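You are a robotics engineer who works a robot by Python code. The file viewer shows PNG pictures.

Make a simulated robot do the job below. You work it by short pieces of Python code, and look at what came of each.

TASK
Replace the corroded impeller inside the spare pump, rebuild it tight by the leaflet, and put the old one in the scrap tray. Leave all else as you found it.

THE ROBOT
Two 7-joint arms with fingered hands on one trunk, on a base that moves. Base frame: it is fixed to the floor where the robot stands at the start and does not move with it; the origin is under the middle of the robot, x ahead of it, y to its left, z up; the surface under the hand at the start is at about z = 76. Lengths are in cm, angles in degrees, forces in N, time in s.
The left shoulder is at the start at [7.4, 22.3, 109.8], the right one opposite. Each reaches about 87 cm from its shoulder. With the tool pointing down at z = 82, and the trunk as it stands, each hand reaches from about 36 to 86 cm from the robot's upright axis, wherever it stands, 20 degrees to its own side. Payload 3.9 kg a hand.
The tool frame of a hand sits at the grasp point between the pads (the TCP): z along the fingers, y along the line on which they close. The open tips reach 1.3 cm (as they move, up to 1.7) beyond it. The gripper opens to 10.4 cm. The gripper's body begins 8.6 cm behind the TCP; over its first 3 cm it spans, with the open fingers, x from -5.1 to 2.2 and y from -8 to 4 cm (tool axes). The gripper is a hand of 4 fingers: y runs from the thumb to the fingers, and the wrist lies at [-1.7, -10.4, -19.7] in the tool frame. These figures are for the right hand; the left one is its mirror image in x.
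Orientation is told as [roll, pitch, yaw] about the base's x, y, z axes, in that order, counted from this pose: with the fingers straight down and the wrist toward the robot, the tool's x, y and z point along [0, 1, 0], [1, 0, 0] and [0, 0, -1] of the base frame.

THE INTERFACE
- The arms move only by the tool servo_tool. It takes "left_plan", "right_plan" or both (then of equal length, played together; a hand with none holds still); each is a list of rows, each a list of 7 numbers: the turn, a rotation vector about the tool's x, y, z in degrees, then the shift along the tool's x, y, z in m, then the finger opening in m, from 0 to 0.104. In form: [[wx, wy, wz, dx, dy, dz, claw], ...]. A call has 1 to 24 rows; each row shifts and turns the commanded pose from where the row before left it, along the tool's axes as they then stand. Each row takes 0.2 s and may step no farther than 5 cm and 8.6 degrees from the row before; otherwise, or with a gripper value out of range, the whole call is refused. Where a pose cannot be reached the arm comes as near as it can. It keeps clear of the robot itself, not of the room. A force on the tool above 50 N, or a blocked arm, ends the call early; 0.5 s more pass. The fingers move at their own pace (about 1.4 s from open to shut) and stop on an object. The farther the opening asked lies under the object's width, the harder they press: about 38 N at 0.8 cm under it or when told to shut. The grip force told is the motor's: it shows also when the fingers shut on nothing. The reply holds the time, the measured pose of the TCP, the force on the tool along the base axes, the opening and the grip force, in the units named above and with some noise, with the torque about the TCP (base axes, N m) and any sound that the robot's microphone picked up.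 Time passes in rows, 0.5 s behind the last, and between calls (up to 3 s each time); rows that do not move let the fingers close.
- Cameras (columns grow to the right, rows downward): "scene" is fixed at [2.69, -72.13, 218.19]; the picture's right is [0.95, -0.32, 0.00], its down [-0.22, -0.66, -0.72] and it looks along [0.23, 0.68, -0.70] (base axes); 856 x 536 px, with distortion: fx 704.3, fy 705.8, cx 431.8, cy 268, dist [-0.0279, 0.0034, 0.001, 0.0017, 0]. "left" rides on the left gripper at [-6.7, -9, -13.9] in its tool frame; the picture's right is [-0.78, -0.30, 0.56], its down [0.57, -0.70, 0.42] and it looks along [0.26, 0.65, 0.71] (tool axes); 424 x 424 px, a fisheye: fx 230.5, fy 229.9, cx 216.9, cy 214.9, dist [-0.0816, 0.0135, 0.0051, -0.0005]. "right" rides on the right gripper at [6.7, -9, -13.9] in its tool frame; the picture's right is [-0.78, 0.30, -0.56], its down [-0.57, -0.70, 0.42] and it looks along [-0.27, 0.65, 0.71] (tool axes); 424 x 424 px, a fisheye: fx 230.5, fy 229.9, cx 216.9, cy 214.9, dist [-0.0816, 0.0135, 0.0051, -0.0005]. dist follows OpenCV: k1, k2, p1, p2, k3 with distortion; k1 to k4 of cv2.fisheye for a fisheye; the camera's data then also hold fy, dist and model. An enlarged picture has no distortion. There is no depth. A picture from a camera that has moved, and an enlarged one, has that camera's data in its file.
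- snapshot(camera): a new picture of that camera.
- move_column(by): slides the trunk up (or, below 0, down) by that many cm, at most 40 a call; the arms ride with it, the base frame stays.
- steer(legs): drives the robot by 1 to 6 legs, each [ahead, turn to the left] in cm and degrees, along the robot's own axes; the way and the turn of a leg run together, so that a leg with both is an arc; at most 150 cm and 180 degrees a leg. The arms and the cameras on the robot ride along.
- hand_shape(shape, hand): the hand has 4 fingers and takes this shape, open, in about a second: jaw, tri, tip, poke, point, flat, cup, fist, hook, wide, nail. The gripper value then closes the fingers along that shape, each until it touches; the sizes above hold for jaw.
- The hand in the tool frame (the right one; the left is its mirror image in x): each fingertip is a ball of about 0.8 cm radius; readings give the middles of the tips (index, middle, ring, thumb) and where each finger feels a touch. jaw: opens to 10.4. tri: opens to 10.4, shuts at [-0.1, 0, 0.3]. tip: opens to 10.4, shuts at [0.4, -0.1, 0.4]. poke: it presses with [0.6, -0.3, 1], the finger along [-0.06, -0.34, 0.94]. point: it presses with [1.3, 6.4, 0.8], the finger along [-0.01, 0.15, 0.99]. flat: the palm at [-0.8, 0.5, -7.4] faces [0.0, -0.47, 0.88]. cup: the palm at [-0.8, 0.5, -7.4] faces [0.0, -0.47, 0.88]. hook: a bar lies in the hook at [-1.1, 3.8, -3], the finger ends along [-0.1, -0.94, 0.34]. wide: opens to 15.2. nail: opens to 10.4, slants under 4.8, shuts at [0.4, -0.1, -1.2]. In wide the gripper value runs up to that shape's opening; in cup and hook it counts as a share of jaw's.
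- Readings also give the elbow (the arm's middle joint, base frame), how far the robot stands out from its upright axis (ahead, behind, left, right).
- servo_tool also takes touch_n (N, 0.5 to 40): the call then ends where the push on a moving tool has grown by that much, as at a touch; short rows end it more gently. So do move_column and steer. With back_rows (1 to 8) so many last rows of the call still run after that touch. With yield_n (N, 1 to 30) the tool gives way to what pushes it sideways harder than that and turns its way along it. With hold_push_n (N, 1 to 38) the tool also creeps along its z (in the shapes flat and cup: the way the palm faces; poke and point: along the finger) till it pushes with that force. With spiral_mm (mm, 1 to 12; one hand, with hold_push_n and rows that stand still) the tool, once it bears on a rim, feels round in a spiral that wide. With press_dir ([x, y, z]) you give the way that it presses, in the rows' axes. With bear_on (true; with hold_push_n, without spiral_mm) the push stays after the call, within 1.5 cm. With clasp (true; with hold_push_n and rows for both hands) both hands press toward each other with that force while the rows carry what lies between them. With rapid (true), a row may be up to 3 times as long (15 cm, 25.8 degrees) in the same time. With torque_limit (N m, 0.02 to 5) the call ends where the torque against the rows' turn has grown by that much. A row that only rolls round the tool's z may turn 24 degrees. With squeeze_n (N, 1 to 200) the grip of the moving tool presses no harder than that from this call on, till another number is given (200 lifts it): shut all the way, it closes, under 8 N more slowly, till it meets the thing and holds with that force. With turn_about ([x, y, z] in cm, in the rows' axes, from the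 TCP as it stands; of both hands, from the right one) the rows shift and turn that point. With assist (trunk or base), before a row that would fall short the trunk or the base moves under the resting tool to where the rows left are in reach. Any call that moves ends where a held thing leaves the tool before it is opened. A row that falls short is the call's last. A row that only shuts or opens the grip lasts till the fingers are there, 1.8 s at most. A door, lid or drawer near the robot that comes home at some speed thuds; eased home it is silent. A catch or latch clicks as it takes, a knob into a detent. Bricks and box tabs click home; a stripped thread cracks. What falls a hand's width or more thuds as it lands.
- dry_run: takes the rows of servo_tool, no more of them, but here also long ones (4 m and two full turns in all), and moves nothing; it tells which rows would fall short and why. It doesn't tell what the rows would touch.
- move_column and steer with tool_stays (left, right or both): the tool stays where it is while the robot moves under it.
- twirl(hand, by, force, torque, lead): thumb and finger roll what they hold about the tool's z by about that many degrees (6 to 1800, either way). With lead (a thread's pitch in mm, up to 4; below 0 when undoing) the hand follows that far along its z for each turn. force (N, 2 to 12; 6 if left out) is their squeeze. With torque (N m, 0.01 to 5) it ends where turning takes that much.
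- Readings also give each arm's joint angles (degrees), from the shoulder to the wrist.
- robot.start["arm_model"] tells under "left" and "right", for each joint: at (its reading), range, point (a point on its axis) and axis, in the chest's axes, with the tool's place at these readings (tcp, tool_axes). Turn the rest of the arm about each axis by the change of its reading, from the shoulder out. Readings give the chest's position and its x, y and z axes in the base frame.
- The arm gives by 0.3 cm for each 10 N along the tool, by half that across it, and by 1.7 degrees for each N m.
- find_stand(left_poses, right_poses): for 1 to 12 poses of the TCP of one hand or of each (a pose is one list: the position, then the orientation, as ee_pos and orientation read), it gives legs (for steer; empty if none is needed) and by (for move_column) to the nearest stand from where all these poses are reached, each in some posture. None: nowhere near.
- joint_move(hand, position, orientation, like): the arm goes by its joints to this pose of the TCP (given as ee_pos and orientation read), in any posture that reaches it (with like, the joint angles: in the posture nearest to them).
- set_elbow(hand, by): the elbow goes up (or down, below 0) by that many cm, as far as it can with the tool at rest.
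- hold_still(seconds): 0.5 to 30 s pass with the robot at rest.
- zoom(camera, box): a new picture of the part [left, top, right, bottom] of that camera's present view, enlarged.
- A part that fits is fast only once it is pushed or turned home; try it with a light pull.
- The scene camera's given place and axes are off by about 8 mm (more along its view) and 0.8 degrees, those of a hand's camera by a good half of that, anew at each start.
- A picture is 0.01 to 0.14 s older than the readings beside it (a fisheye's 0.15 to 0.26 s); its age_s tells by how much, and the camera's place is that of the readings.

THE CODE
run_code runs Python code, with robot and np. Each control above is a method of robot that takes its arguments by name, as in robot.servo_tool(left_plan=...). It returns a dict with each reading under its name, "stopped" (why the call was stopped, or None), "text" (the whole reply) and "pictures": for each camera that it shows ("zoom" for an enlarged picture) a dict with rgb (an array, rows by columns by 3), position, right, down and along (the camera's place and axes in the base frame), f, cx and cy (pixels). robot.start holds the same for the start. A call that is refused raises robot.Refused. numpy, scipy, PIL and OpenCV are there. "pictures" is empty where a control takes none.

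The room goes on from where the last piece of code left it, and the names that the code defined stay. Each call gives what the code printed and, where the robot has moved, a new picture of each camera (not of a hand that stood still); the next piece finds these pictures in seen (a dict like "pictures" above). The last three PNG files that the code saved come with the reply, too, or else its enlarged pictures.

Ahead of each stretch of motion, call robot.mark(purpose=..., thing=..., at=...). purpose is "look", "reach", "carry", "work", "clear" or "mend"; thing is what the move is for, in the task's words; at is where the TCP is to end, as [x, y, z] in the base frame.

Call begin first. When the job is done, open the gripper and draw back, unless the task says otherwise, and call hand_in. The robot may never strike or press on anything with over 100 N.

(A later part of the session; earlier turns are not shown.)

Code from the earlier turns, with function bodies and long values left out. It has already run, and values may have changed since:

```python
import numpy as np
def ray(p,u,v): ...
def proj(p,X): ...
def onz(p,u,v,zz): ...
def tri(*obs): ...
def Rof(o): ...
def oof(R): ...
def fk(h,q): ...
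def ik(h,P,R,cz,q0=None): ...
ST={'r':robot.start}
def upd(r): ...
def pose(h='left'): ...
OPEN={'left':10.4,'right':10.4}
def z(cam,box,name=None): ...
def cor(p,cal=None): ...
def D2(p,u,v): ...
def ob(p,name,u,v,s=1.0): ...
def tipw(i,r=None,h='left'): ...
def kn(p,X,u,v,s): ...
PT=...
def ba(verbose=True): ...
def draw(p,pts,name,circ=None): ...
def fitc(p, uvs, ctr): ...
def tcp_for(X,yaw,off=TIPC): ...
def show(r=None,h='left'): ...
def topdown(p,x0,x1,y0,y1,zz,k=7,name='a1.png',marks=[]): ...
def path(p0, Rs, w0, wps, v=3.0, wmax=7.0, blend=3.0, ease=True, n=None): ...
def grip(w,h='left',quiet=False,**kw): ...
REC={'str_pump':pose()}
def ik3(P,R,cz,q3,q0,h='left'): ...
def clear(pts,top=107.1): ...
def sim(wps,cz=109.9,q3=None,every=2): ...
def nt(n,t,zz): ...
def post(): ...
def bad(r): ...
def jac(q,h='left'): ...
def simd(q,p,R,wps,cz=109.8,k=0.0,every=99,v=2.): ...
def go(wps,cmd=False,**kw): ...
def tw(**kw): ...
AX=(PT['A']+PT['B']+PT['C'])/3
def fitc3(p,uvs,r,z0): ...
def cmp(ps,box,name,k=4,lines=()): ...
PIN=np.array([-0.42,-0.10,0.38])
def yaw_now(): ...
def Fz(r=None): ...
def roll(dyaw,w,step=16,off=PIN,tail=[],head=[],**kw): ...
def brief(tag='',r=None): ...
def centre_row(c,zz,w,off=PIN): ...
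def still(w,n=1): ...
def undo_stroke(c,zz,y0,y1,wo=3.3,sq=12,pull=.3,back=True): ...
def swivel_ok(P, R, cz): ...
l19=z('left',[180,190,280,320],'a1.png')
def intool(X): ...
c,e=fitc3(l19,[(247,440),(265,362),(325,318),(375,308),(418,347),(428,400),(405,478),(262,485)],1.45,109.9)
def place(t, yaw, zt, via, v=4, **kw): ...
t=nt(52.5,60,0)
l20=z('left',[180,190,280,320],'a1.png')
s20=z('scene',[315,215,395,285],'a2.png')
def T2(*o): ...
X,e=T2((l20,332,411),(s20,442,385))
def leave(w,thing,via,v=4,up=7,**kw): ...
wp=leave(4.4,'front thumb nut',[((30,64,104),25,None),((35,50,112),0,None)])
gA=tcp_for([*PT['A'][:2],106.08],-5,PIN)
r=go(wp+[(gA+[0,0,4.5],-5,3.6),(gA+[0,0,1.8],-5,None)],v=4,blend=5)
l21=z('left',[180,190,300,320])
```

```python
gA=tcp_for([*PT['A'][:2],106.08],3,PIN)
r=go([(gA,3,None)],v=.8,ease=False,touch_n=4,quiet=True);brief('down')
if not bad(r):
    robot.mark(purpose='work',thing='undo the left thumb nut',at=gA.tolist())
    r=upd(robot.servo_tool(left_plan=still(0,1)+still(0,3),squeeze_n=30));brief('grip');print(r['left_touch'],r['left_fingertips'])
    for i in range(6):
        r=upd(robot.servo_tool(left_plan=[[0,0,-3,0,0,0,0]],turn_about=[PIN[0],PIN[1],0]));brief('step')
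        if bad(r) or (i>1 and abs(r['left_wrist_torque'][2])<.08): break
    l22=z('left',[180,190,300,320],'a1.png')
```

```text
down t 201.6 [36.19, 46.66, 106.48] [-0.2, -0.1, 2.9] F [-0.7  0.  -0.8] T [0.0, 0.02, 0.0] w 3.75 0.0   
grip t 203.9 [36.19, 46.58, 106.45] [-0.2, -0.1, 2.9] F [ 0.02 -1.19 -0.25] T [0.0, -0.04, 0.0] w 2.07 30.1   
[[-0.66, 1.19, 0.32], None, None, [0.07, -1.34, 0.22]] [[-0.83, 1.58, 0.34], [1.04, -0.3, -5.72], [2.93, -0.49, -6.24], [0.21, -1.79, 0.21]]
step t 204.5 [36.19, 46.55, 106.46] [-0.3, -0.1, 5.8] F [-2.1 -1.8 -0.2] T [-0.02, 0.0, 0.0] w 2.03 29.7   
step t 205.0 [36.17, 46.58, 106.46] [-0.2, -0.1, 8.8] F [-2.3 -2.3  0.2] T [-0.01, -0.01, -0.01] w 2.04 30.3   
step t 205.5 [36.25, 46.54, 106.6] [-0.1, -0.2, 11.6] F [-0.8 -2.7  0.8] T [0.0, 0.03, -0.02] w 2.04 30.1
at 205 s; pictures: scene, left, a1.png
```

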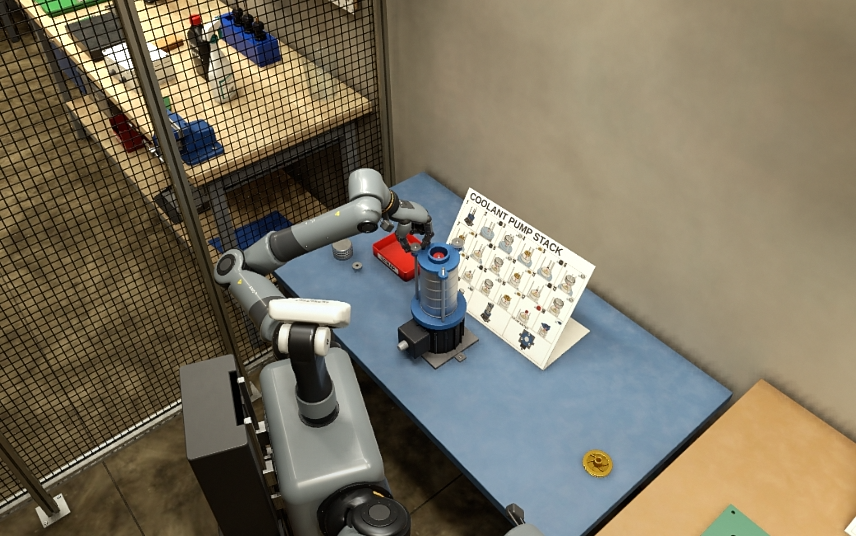

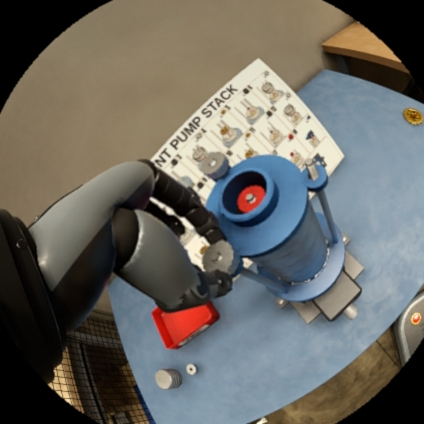

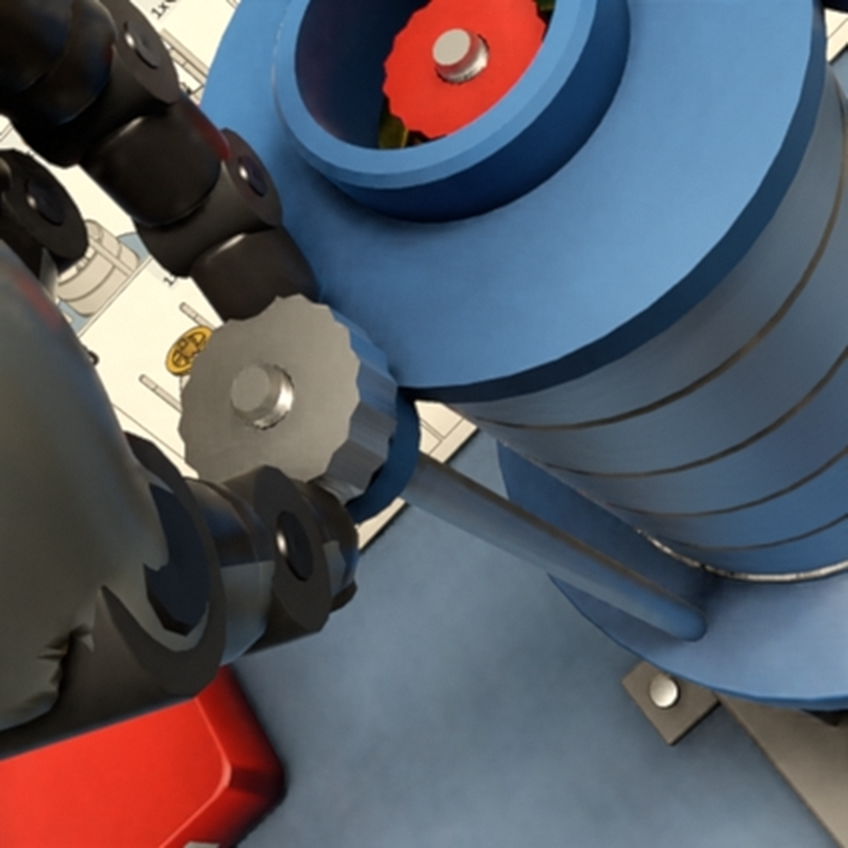

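```python
def allow(): return [l.split(':')[1] for l in ST['r']['text'].split('\n') if l.startswith('left joints allow')]
print(allow());post()
rows=[[0,0,-10,0,0,0,0]]*11
print(robot.dry_run(left_plan=rows)['text'])
r=roll(75-yaw_now(),0,squeeze_n=14);brief('turn');post();print(allow())
```

```text
[' [120.0, -70.0]']
   q [-44.6, 71.1, 73.8, 135.9, 86.8, -86.2, 30.1] el [-4.1, 49.44, 107.47] chest 110.08
left hand would fall short: row 9, 10, 11 (row 9: joint 1, 6 at its end (1 is at the shoulder); short by 0.1 cm and 12.0 degrees; another posture of the arm reaches the last pose; with assist the robot looks for a place from which the rows are in reach)
left fingertips at the last pose, as now bent (base frame): [[36.1, 48.4, 106.2], [35.4, 45.9, 112.2], [33.9, 44.7, 113.0], [37.2, 45.0, 106.3]]
turn t 207.0 [35.71, 46.45, 106.66] [-0.1, -0.3, 75.6] F [-2.1 -1.5  1.4] T [-0.03, -0.02, 0.0] w 2.3 14.8   
   q [-53.0, 89.6, 73.7, 138.4, 75.1, -112.3, 102.4] el [1.15, 50.4, 115.31] chest 110.13
[' [180.0, -10.0]']
at 207 s; pictures: scene, left
```

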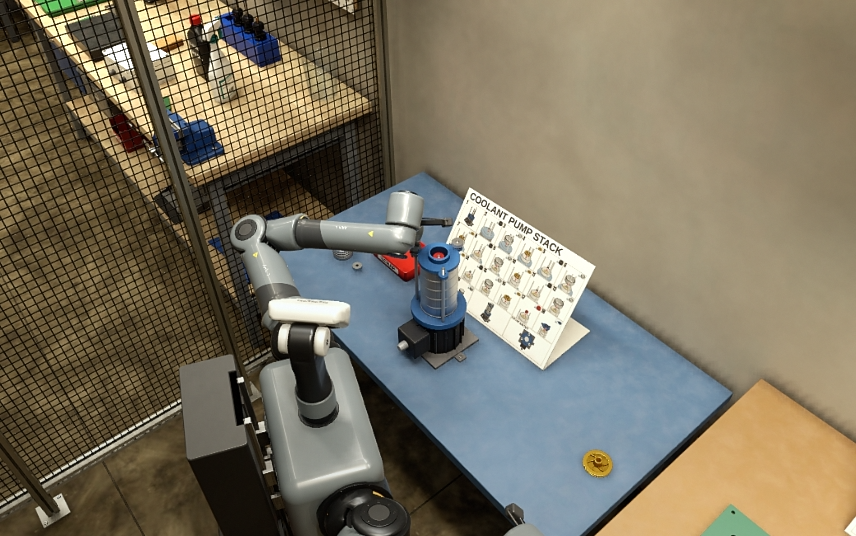

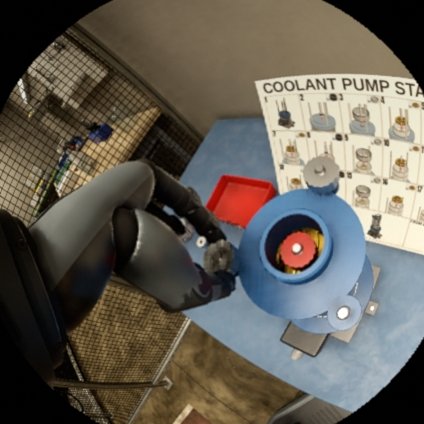

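```python
def undo_stroke(c,zz,y0,y1,wo=3.6,sq=12,pull=0,lift=.7,verb=True):
    r=roll(y0-yaw_now(),wo,step=20,head=still(wo,1)+[[0,0,0,0,0,-lift/100,wo/100]])
    if bad(r): brief('back');return None
    r=upd(robot.servo_tool(left_plan=[centre_row(c,zz,wo)]+still(0,2),squeeze_n=sq))
    if bad(r): brief('grip');return None
    r=roll(y1-yaw_now(),0,tail=([[0,0,0,0,0,-pull/200,0]]*2+still(0,2)) if pull else [])
    if verb or bad(r): brief('turn')
    if bad(r): return None
    return Fz()[2]
boxA=[395,230,435,262]
shots=[z('scene',boxA)];turned=72.
for i in range(4):
    f=undo_stroke(PT['A'],106.15+turned/360*.17,-100,72);turned+=172
    shots.append(z('scene',boxA))
    if f is None: break
post()
l23=z('left',[180,190,300,320],'a1.png')
cmp(shots,(250,60,610,480),'a2.png',1)
```

```text
turn t 215.8 [35.9, 46.29, 106.57] [-0.6, -0.2, 72.0] F [-4.8 -4.8  1.3] T [-0.06, 0.02, -0.05] w 2.37 12.7   
turn t 224.6 [35.83, 46.35, 106.65] [-0.1, -0.5, 72.3] F [1.7 1.2 1.8] T [0.0, 0.02, -0.01] w 2.15 11.8   
turn t 232.5 [35.96, 46.26, 106.74] [-0.1, -0.7, 72.0] F [ 5.  -0.4  2.6] T [0.02, -0.04, 0.01] w 2.05 11.5   
turn t 241.6 [35.81, 46.33, 106.78] [-0.2, -0.3, 72.0] F [ 2.5 -3.4  0.5] T [-0.05, 0.01, 0.0] w 2.34 11.8   
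   q [-47.5, 87.5, 69.7, 139.1, 73.4, -112.4, 98.0] el [0.85, 50.47, 113.89] chest 110.11
at 242 s; pictures: scene, left, a1.png, a2.png
```

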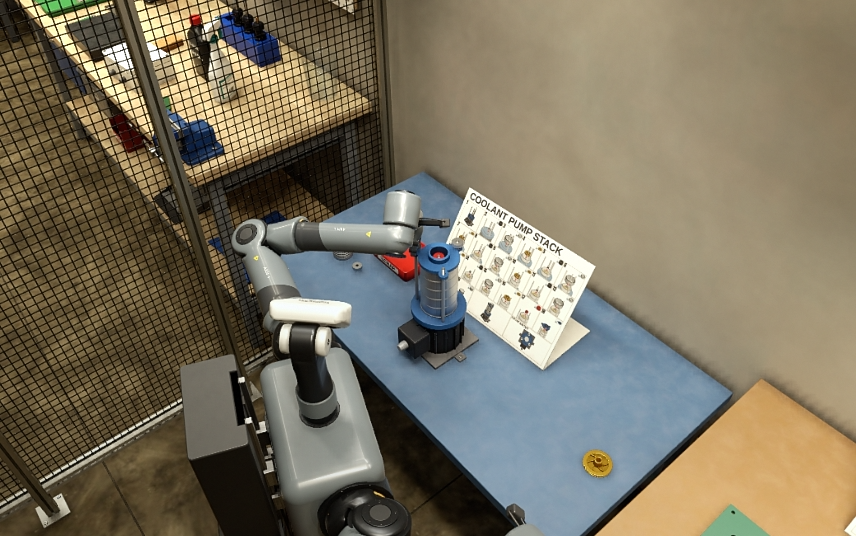

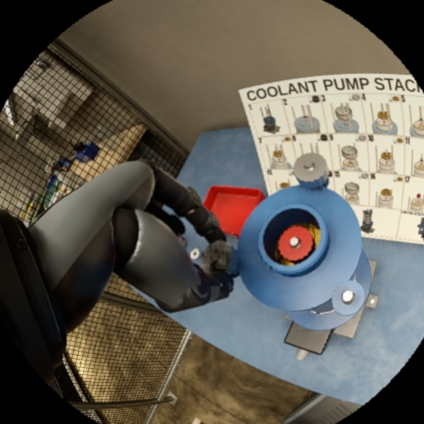

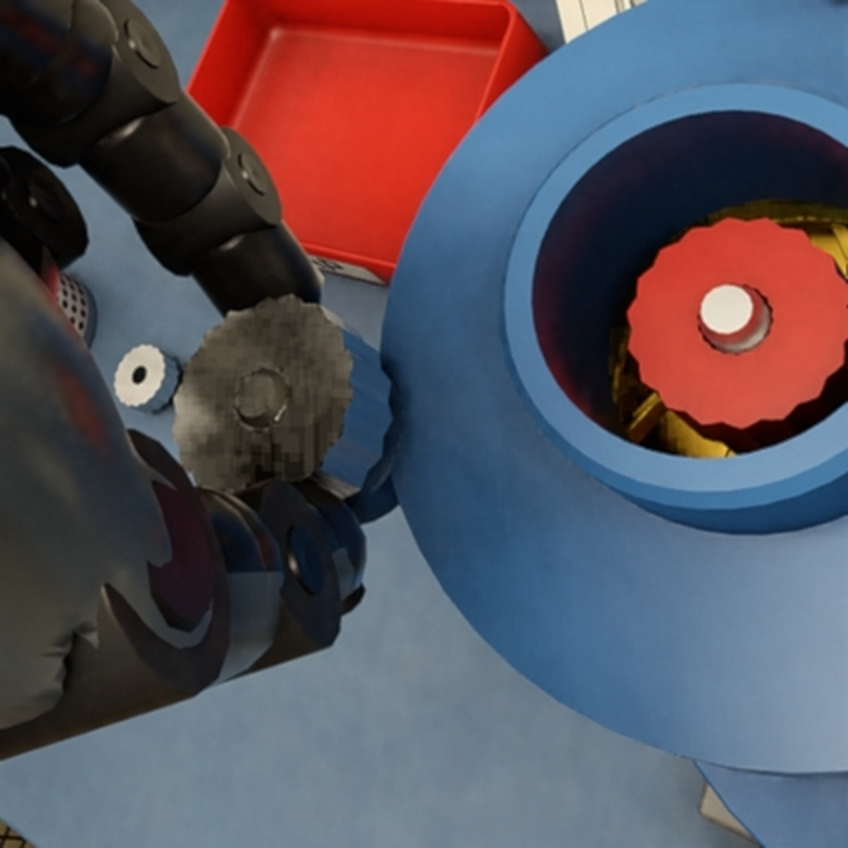

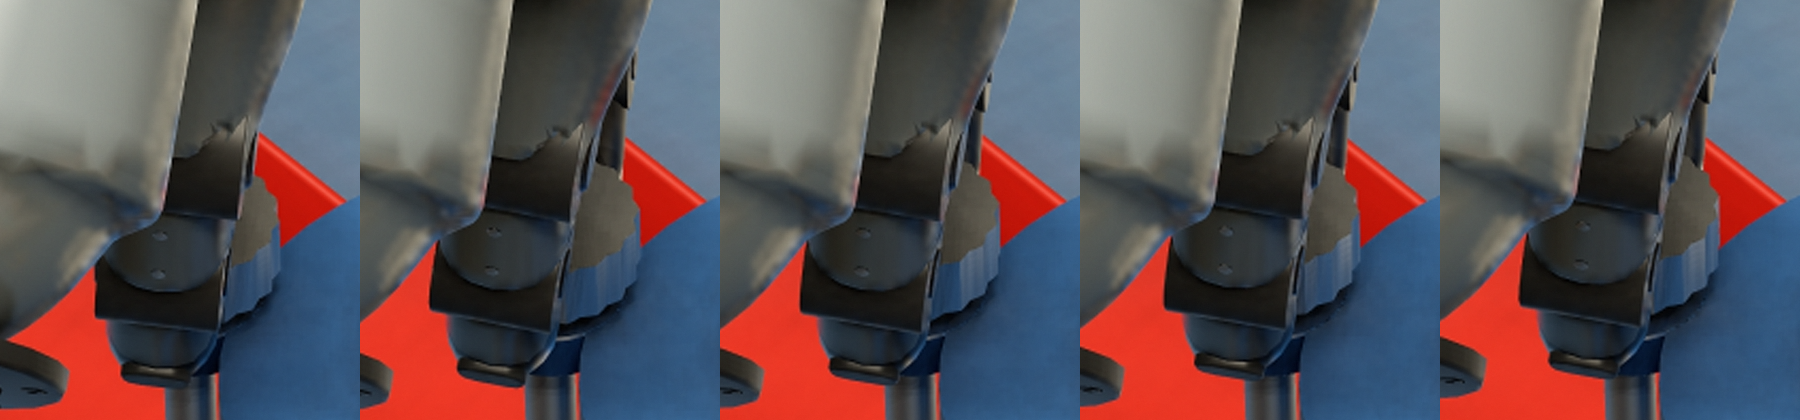

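```python
def undo_all(c,z0,y0,y1,turned,test_from=1300,nmax=8,**kw):
    for i in range(nmax):
        t2=turned+(y1-y0)
        f=undo_stroke(c,z0+turned/360*.14,y0,y1,pull=.35 if t2>=test_from else 0,**kw);turned=t2
        if f is None: return turned,False
        if t2>=test_from and f>-1.8: return turned,True
    return turned,False
turned,ok=undo_all(PT['A'],106.12,-100,72,turned,nmax=6);print(turned,ok)
l24=z('left',[180,190,300,320],'a1.png');shots.append(z('scene',boxA));cmp([shots[0],shots[-2],shots[-1]],(250,60,610,480),'a2.png',1)
```

```text
turn t 250.0 [35.85, 46.38, 106.81] [-0.5, -0.5, 72.3] F [-0.7 -4.3  0.2] T [-0.03, 0.03, -0.06] w 2.36 12.1   
turn t 257.9 [35.86, 46.35, 106.98] [-0.3, -0.5, 72.2] F [ 2.  -2.4  0.5] T [0.0, -0.04, -0.03] w 2.13 12.1   
turn t 266.1 [35.79, 46.35, 107.0] [0.4, -0.2, 72.2] F [ 0.5 -1.2 -0.9] T [0.02, -0.01, -0.02] w 2.01 5.3   
turn t 274.7 [35.99, 46.27, 107.2] [0.3, 0.0, 71.6] F [ 5.62 -2.61 -3.85] T [-0.01, -0.03, 0.02] w 2.05 12.1   
turn t 283.6 [35.81, 46.38, 107.2] [0.4, 0.1, 72.5] F [ 2.66 -1.76 -1.32] T [-0.02, 0.02, 0.01] w 2.28 12.1   
1620.0 True
at 284 s; pictures: scene, left, a1.png, a2.png
```

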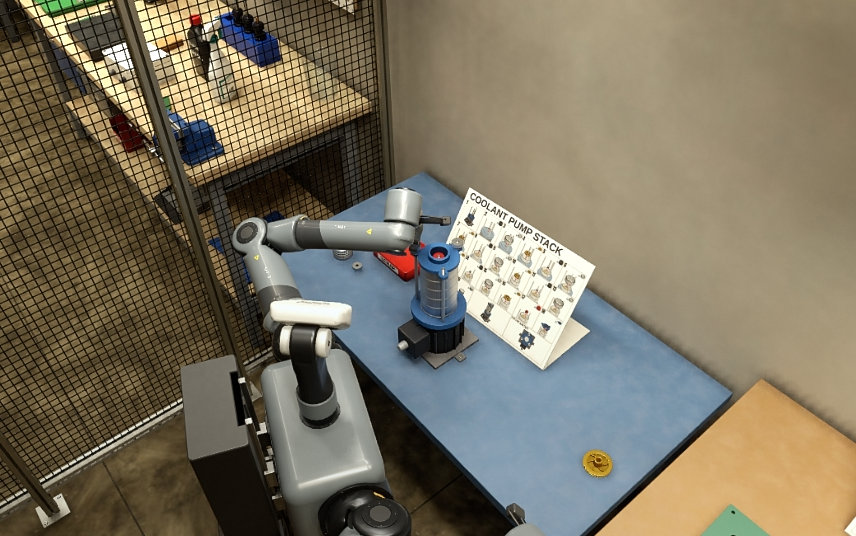

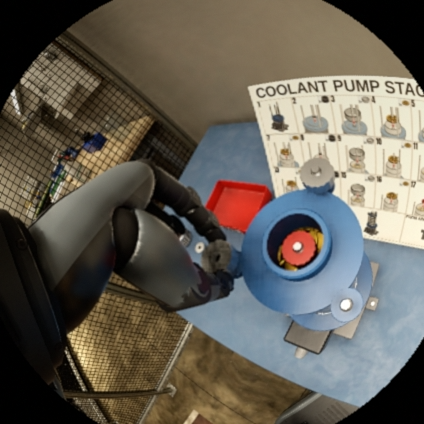

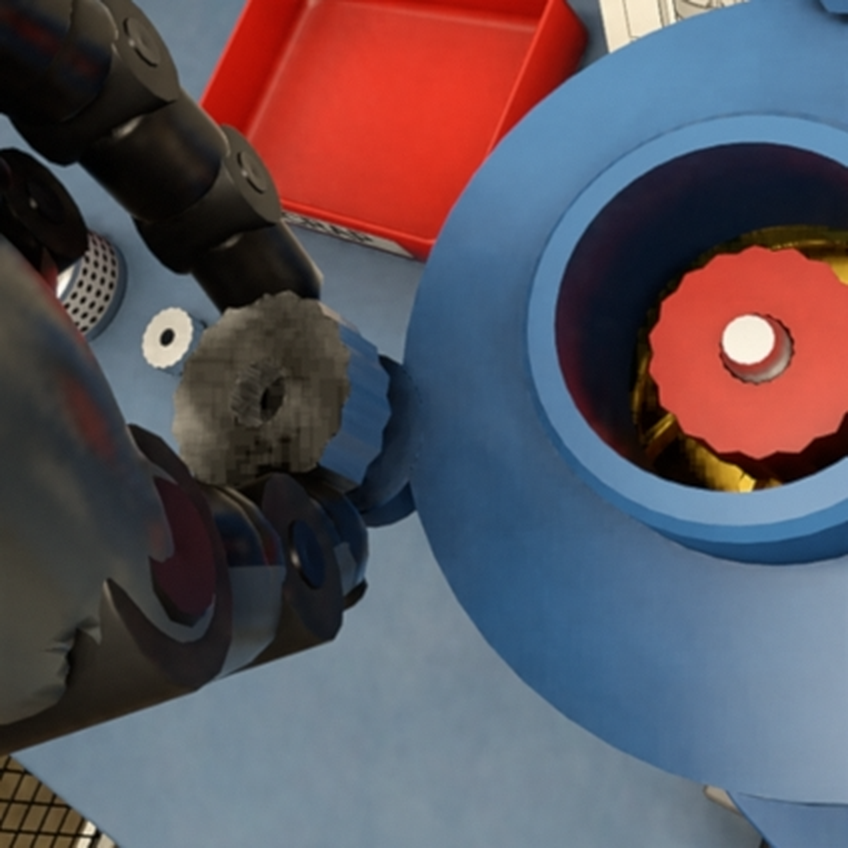

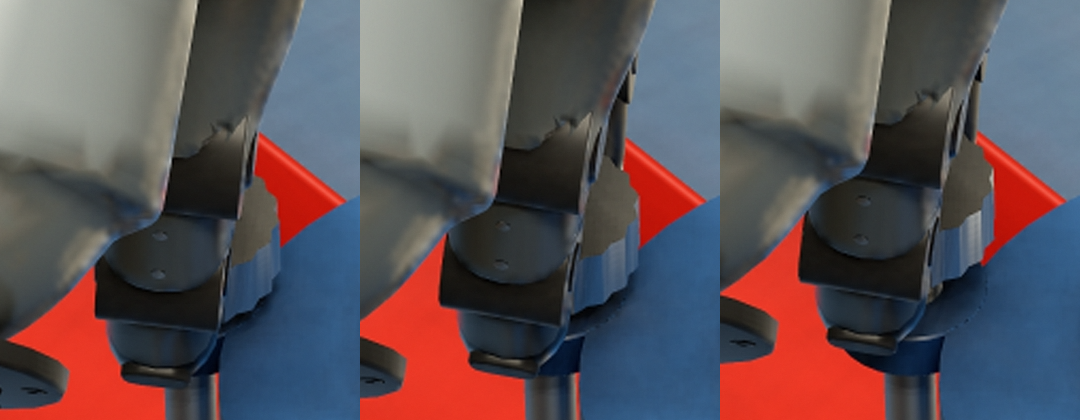

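```python
robot.mark(purpose='carry',thing='left thumb nut',at=nt(52.5,55,77.4).tolist())
p,R=pose();REC['A_pump']=(p,R)
r=go([(p+[0,0,1.8],R,None)],v=.45,ease=False,touch_n=5,quiet=True);brief('lift')
if not bad(r) and r['left_grip_width']>1.5:
    r=place(nt(52.5,55,0),45,77.35,[((34,53,110),62,None),((31,64,100),50,None)])
    l25=z('left',[180,190,280,320],'a1.png');s25=z('scene',[320,220,400,290],'a2.png')
```

```text
lift t 284.8 [35.71, 46.36, 108.99] [0.2, 0.2, 72.3] F [-0.9 -0.5 -0.8] T [-0.03, -0.04, 0.0] w 2.31 12.6   
over t 288.1 [28.73, 70.48, 78.26] [0.1, -0.2, 45.0] F [-0.2 -0.1 -1.1] T [0.03, 0.01, 0.0] w 2.31 11.7   
   q [-43.4, 50.3, 38.0, 106.5, 46.6, -56.2, 29.4] el [-8.63, 44.36, 97.54] chest 109.82
t 290.2 pos [28.4, 70.64, 77.33] ori [0.1, -0.1, 45.0] F [-0.1, 0.2, -0.6] T [-0.04, 0.0, -0.03] w 2.31 gf 11.8 stop stopped in row 8 (left hand): the force on the tool changed by as much as was asked; the commanded pose now lies on the row's line, as far along as the tool got
   > left_touch: [[-0.81, 1.25, 0.48], -, -, [-0.19, -1.36, 0.29]]
   > stopped in row 8 (left hand): the force on the tool changed by as much as was asked; the commanded pose now lies on the row's line, as far along as the tool got
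at 290 s; pictures: scene, left, a1.png, a2.png
```

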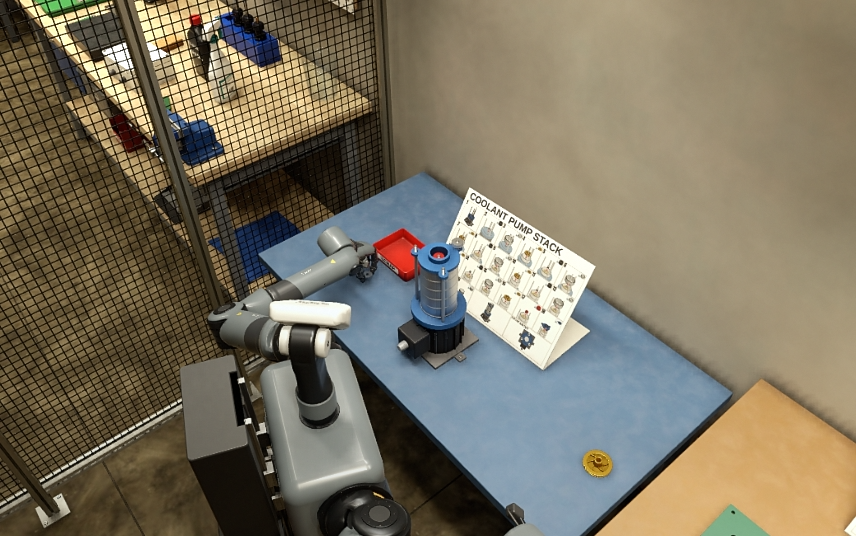

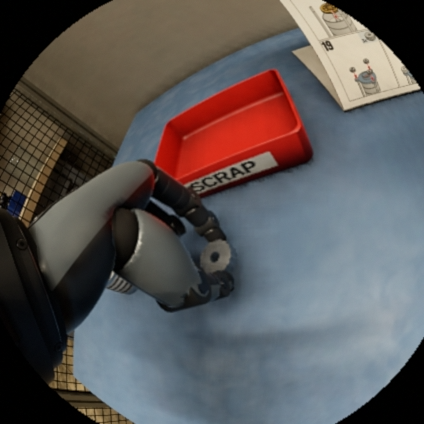

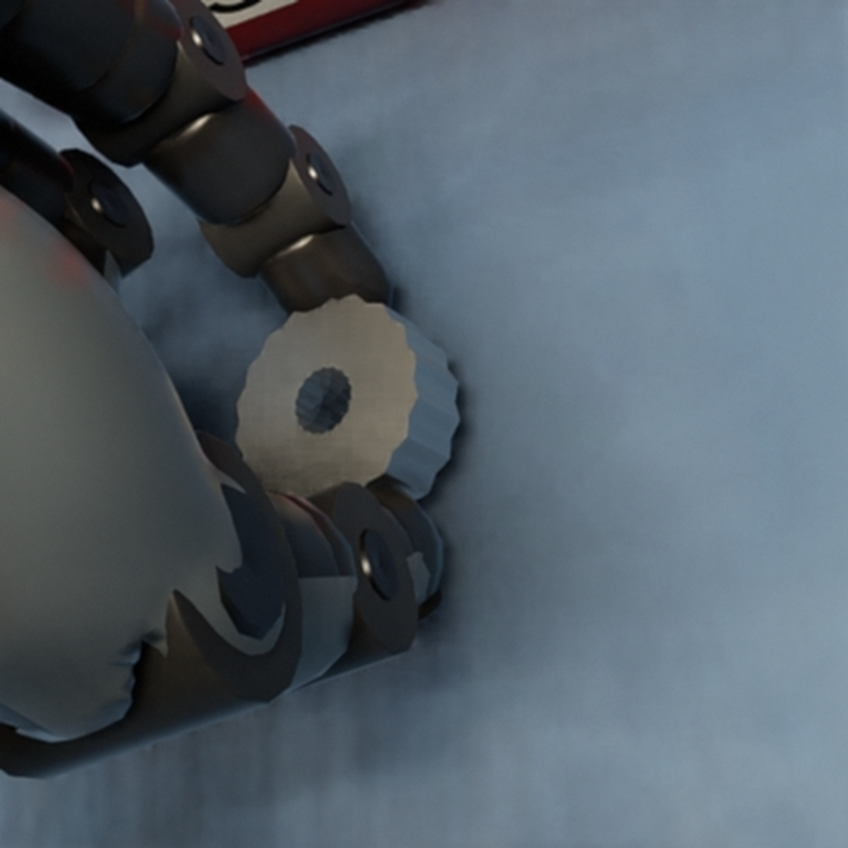

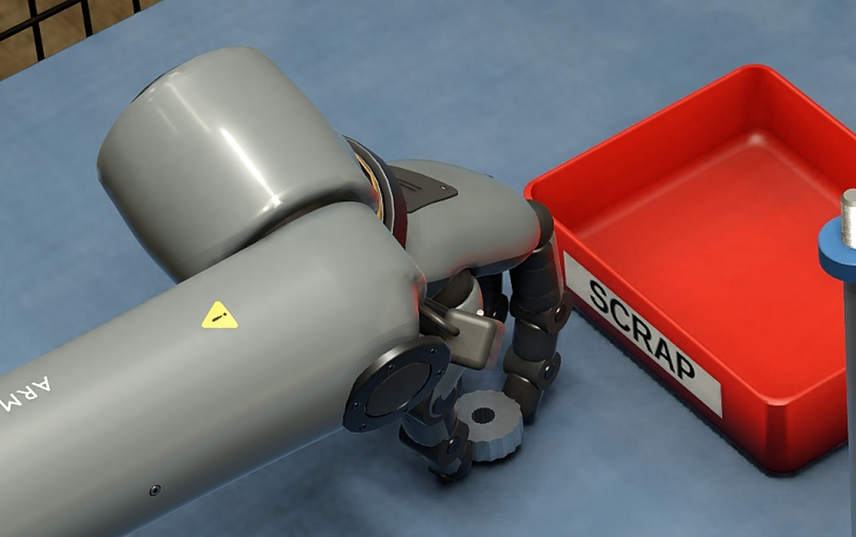

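```python
REC['A_tab']=pose()
wp=leave(4.4,'left thumb nut',[((33,64,102),5,None),((41,51,112),-40,None)])
gB=tcp_for([*PT['B'][:2],106.1],-70,PIN)
robot.mark(purpose='reach',thing='rear thumb nut',at=gB.tolist())
r=go(wp+[(gB+[0,0,4.5],-66,3.8),(gB+[0,0,1.8],-70,None)],v=4,wmax=8,blend=5);post();print(allow())
l26=z('left',[180,190,300,320]);draw(l26,[PT['A'],PT['B'],PT['C']],'a1.png',[((*AX[:2],106.55),2.5),((*PT['B'][:2],106.6),1.45)])
s26=z('scene',[325,235,385,285],'a2.png')
```

```text
t 296.4 pos [46.7, 44.61, 108.36] ori [0.0, 0.0, -70.3] F [0.4, 0.1, -0.9] T [-0.01, 0.01, 0.02] w 3.87 gf 0.1 stop None
   err [ 0.06 -0.16  0.08]
   q [-30.6, 114.9, 43.1, 82.4, 146.9, -88.3, -65.2] el [10.67, 48.02, 122.48] chest 110.13
[' [50.0, -210.0]']
at 296 s; pictures: scene, left, a1.png, a2.png
```

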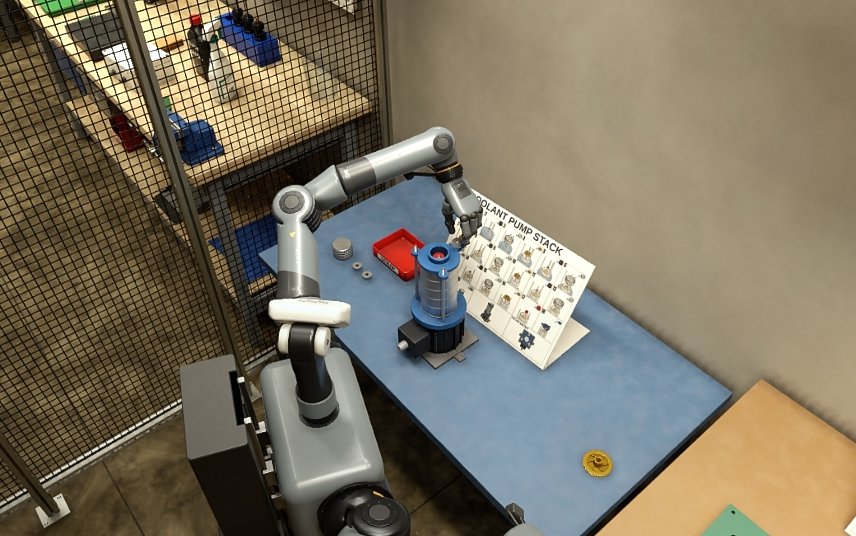

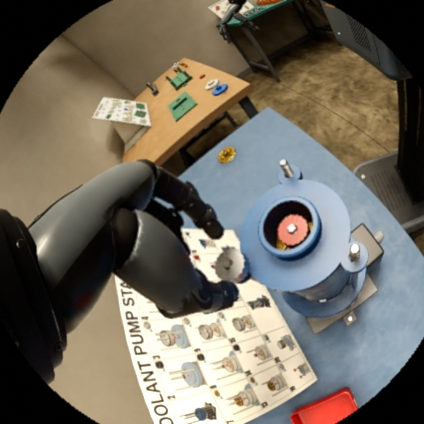

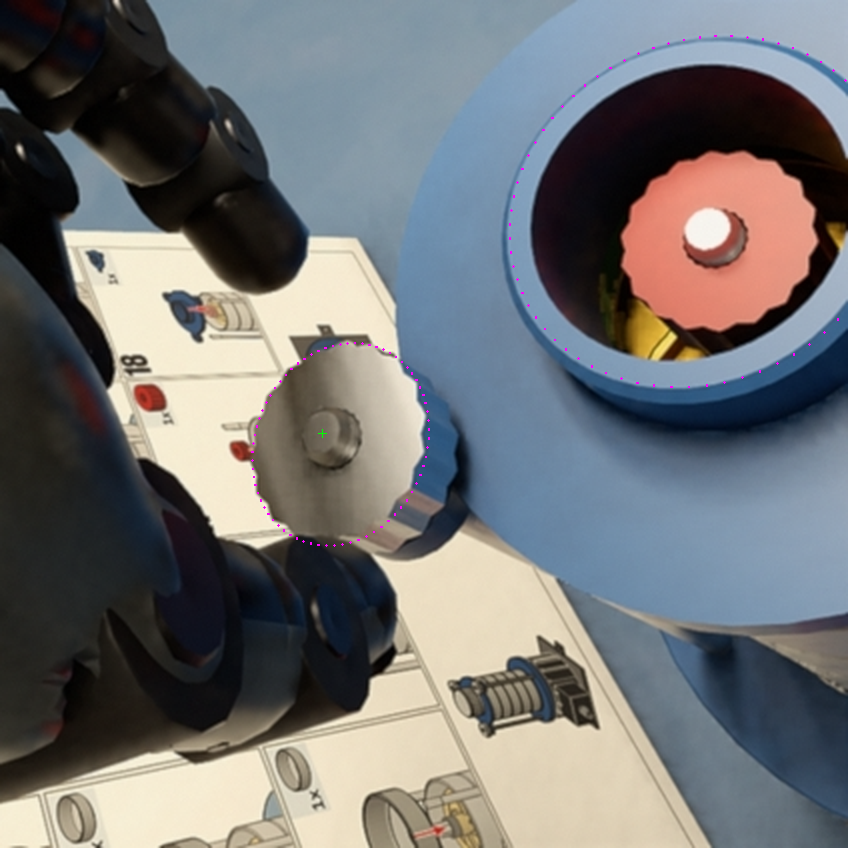

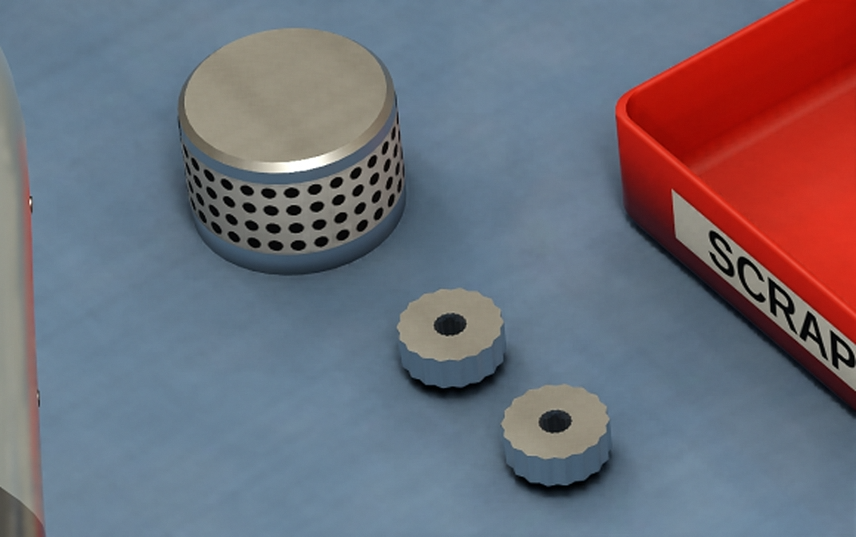

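```python
r=go([(gB,-70,None)],v=.8,ease=False,touch_n=4,quiet=True);brief('down')
if not bad(r):
    robot.mark(purpose='work',thing='undo the rear thumb nut',at=gB.tolist())
    r=upd(robot.servo_tool(left_plan=still(0,2),squeeze_n=16));brief('grip')
    simd(ST['r']['left_joint angles'],*pose(),[(gB,y,None) for y in (-20,30,80,120)],k=.005,every=6)
    r=roll(90-yaw_now(),0);brief('turn');post();print(allow())
```

```text
down t 297.5 [46.79, 44.74, 106.58] [-0.2, 0.1, -69.8] F [0.3 0.4 0.3] T [0.0, 0.01, 0.0] w 3.87 0.0   
grip t 299.2 [46.68, 44.59, 106.58] [-0.1, 0.0, -69.7] F [-0.21 -0.15  0.09] T [-0.02, -0.02, 0.04] w 2.21 16.0   
[ 47.  45. 107.] [-30.  94.  53. 108. 112. -75. -13.] m 36 4 el [  5.  51. 114.] minclear 17.3 minmargin 24
[ 47.  45. 106.] [-36.  91.  57. 123.  84. -77.  38.] m 21 4 el [  4.  51. 113.] minclear 16.9 minmargin 21
[ 47.  45. 106.] [-37. 102.  53. 125.  74. -93.  84.] m 19 4 el [  7.  50. 118.] minclear 16.9 minmargin 19
[ 47.  45. 106.] [ -37.  120.   49.  114.   88. -108.  123.] m 7 6 el [ 13.  47. 124.] minclear 16.9 minmargin 7
[ 47.  45. 106.] [ -40.  132.   48.  101.  104. -114.  145.] m 1 6 el [ 16.  44. 127.] minclear 16.9 minmargin 1
turn t 301.8 [45.65, 44.81, 106.59] [0.0, 0.0, 90.0] F [ 0.2 -0.5  1.9] T [0.03, -0.02, -0.04] w 2.1 15.4   
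   q [-43.6, 116.3, 57.4, 116.6, 84.7, -109.6, 120.3] el [11.61, 47.74, 122.14] chest 109.73
[' [210.0, -60.0]']
at 302 s; pictures: scene, left
```

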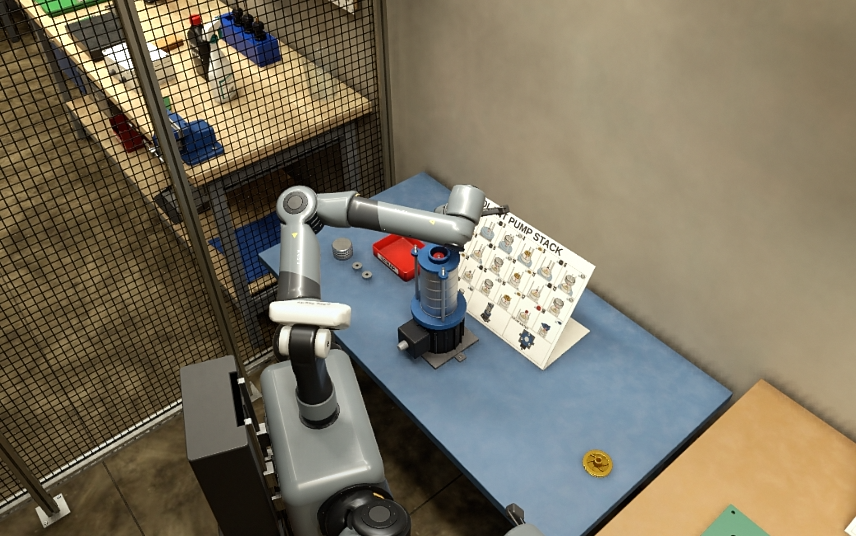

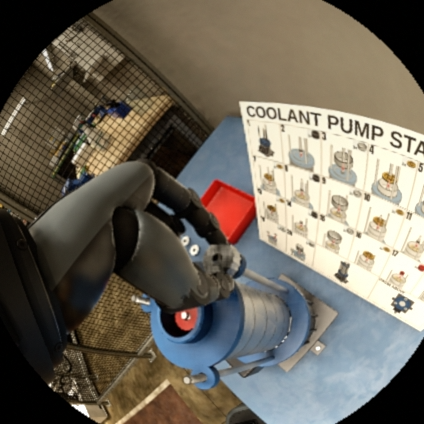

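```python
turned,ok=undo_all(PT['B'],106.12,-105,105,160.,test_from=1450,nmax=8);print(turned,ok);post()
l27=z('left',[180,190,300,320],'a1.png')
```

```text
turn t 311.0 [45.87, 44.68, 106.84] [-0.5, -0.3, 104.5] F [-2.8 -4.2  0. ] T [0.02, 0.05, -0.03] w 2.15 11.8   
turn t 321.2 [45.76, 44.67, 106.72] [-0.2, -0.4, 105.1] F [ 2.8 -2.2  0.1] T [-0.02, 0.0, -0.04] w 2.34 11.9   
turn t 331.3 [45.7, 44.59, 106.9] [-0.3, -0.4, 105.1] F [-0.7  0.1  1.7] T [0.03, 0.03, -0.02] w 2.32 11.8   
turn t 340.6 [45.6, 44.89, 106.67] [-0.1, -0.3, 105.1] F [-5.2  1.3  3.9] T [-0.05, 0.02, -0.06] w 2.17 12.2   
turn t 350.4 [45.67, 44.75, 106.84] [0.0, -0.7, 104.9] F [-1.7 -3.2  0.5] T [-0.05, 0.01, -0.05] w 2.25 12.1   
turn t 359.7 [45.65, 44.7, 107.05] [-0.3, -0.2, 104.9] F [-4.4 -1.8  2.8] T [0.04, 0.0, -0.06] w 2.28 11.9   
turn t 370.1 [45.69, 44.79, 107.26] [-0.2, -0.1, 105.1] F [ 0.26  0.09 -0.74] T [-0.03, 0.02, -0.01] w 2.26 5.6   
1630.0 True
   q [-39.0, 123.3, 51.6, 110.3, 93.9, -113.7, 133.3] el [13.54, 46.22, 124.79] chest 109.58
at 370 s; pictures: scene, left, a1.png
```

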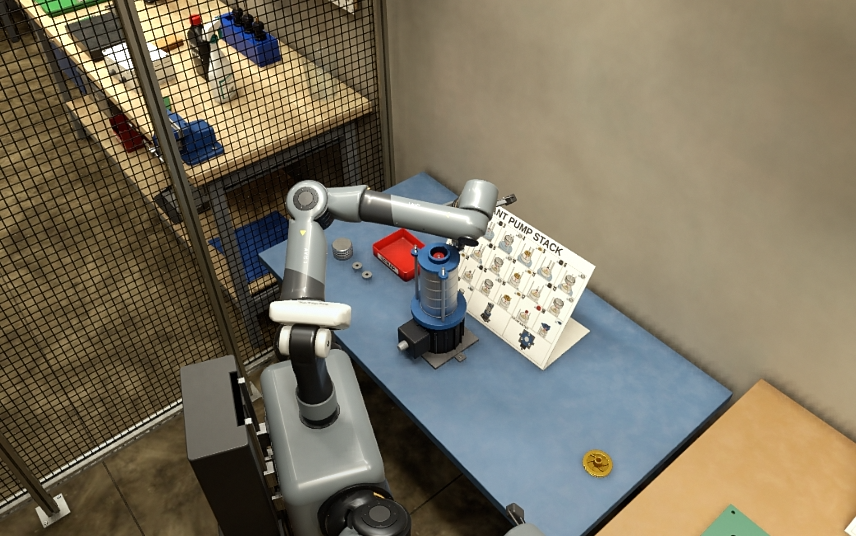

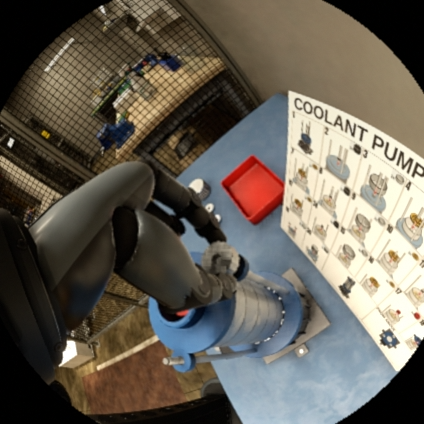

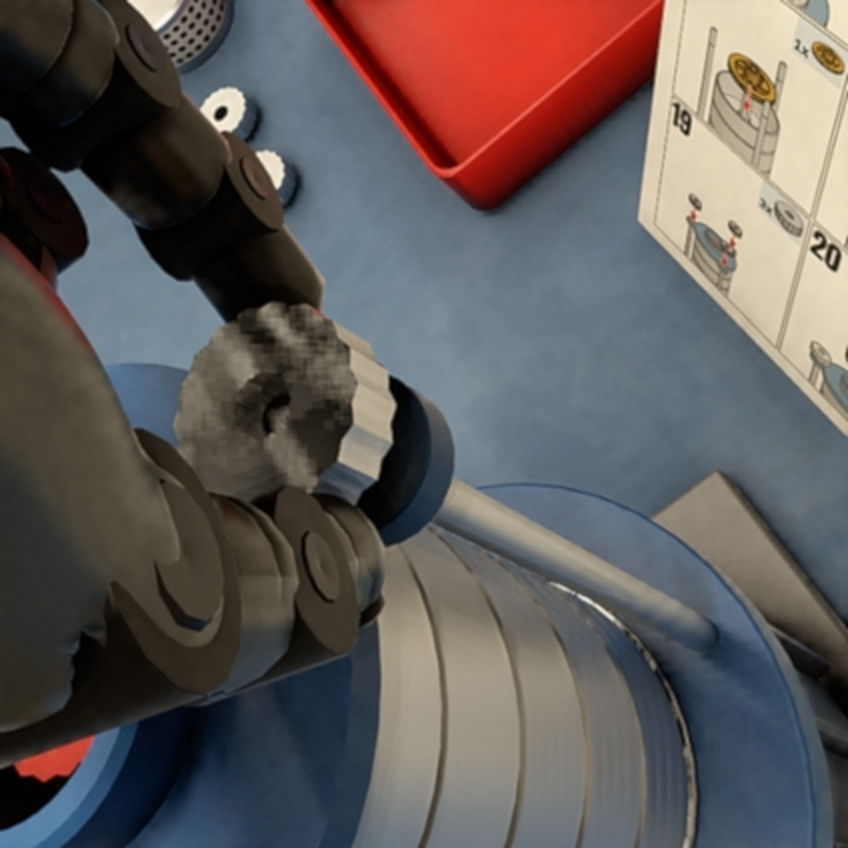

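```python
robot.mark(purpose='carry',thing='rear thumb nut',at=nt(52.5,50,77.4).tolist())
p,R=pose();REC['B_pump']=(p,R)
r=go([(p+[0,0,1.8],R,None)],v=.45,ease=False,touch_n=5,quiet=True);brief('lift')
if not bad(r) and r['left_grip_width']>1.5:
    r=place(nt(52.5,50,0),45,77.35,[((42,52,110.5),72,None),((34,62,100),50,None)])
    l28=z('left',[180,190,280,320],'a1.png');s28=z('scene',[330,230,410,300],'a2.png')
```

```text
lift t 371.4 [45.73, 44.7, 109.08] [-0.2, -0.1, 105.0] F [-0.2 -0.2 -0.4] T [-0.01, -0.03, 0.0] w 2.37 5.1   
over t 375.2 [29.99, 65.71, 78.37] [0.2, 0.1, 45.4] F [ 0.5 -0.2 -0.6] T [0.02, -0.05, -0.02] w 2.42 5.2   
   q [-44.0, 47.3, 35.5, 115.4, 39.7, -60.1, 36.8] el [-9.64, 43.0, 96.81] chest 109.6
t 377.1 pos [30.32, 66.03, 77.25] ori [-0.4, -0.1, 44.9] F [0.3, 0.6, 0.6] T [-0.02, -0.03, 0.02] w 2.38 gf 6.4 stop stopped in row 7 (left hand): the force on the tool changed by as much as was asked; the commanded pose now lies on the row's line, as far along as the tool got
   > left_touch: [[-0.71, 1.26, 0.37], -, -, [-0.12, -1.43, 0.29]]
   > stopped in row 7 (left hand): the force on the tool changed by as much as was asked; the commanded pose now lies on the row's line, as far along as the tool got
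at 377 s; pictures: scene, left, a1.png, a2.png
```

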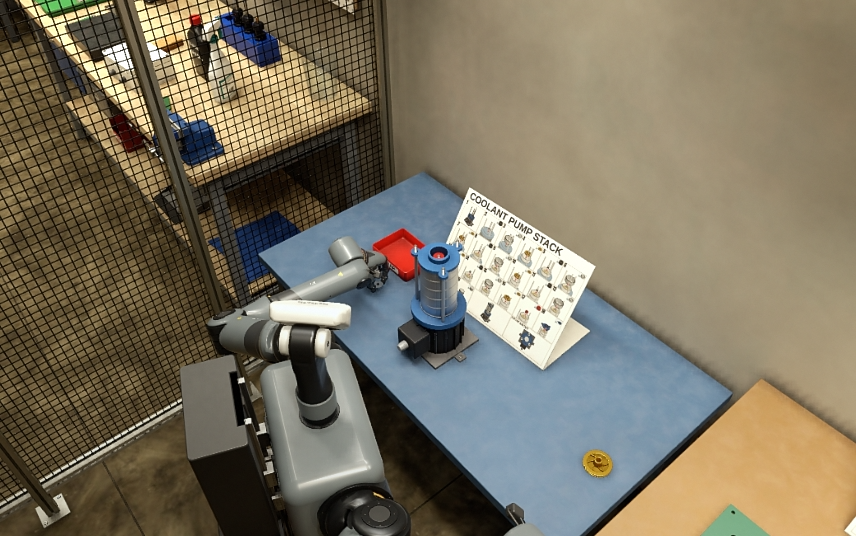

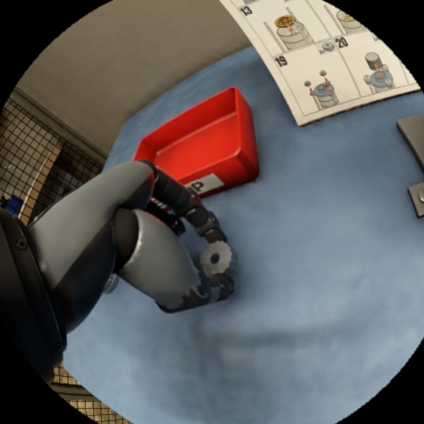

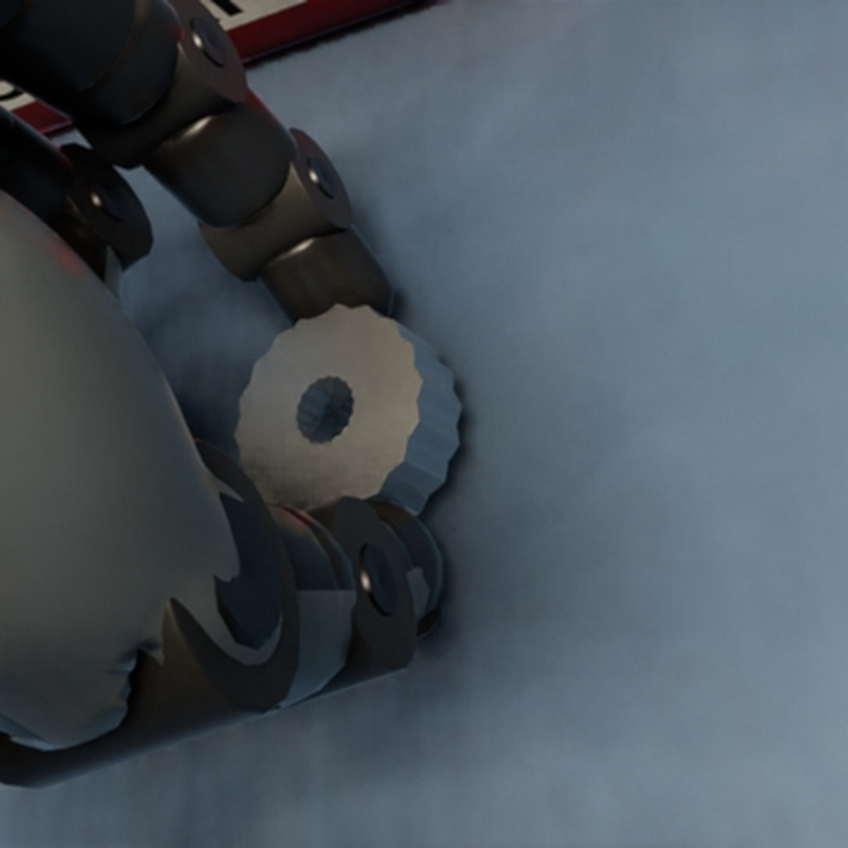

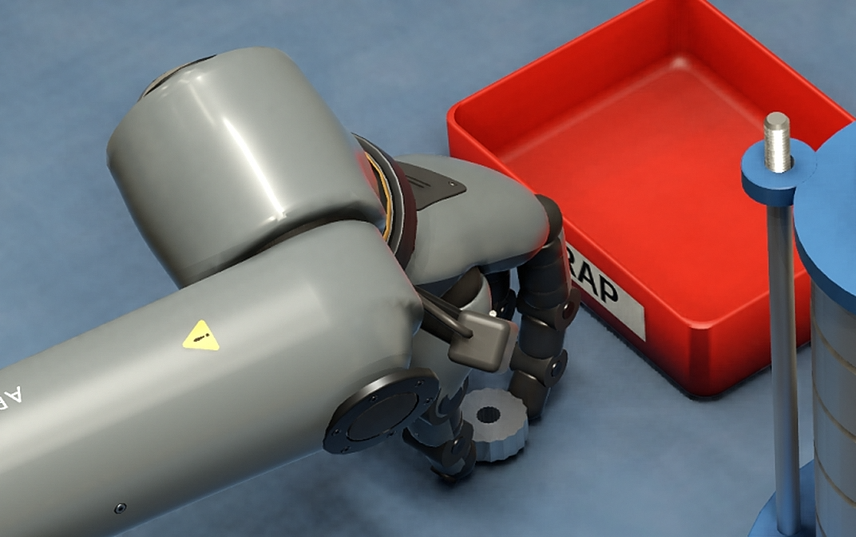

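```python
REC['B_tab']=pose()
wp=leave(4.4,'rear thumb nut',[((34,60,104),15,7.5),((39,48,112),-10,None)])
robot.mark(purpose='reach',thing='pump cover',at=[AX[0],AX[1],106.4])
r=go(wp+[(np.r_[AX[:2],110.5],-14,None)],v=4,blend=5);post()
r=upd(robot.hand_shape(shape='tri',hand='left'));OPEN['left']=10.4;print(r['left_fingertips'],r['left_grip_width'])
l29=z('left',[150,170,330,350]);draw(l29,[PT['A'],PT['B'],PT['C'],PT['S']],'a1.png',[((*AX[:2],106.55),2.5),((*AX[:2],105.2),2.65)])
s29=z('scene',[405,220,485,290],'a2.png')
```

```text
t 382.0 pos [41.06, 42.37, 110.69] ori [0.1, 0.6, -14.0] F [0.1, 0.0, -0.5] T [0.0, 0.02, 0.02] w 7.48 gf 0.0 stop None
   err [ 0.26 -0.2   0.19]
   q [-31.7, 84.9, 67.5, 122.9, 103.2, -86.2, 10.8] el [2.63, 51.18, 111.0] chest 109.62
[[-1.2, 5.75, 0.26], [1.11, 5.5, 0.42], [2.96, -0.62, -5.44], [0.02, -6.01, 0.11]] 9.19
at 385 s; pictures: scene, left, a1.png, a2.png
```

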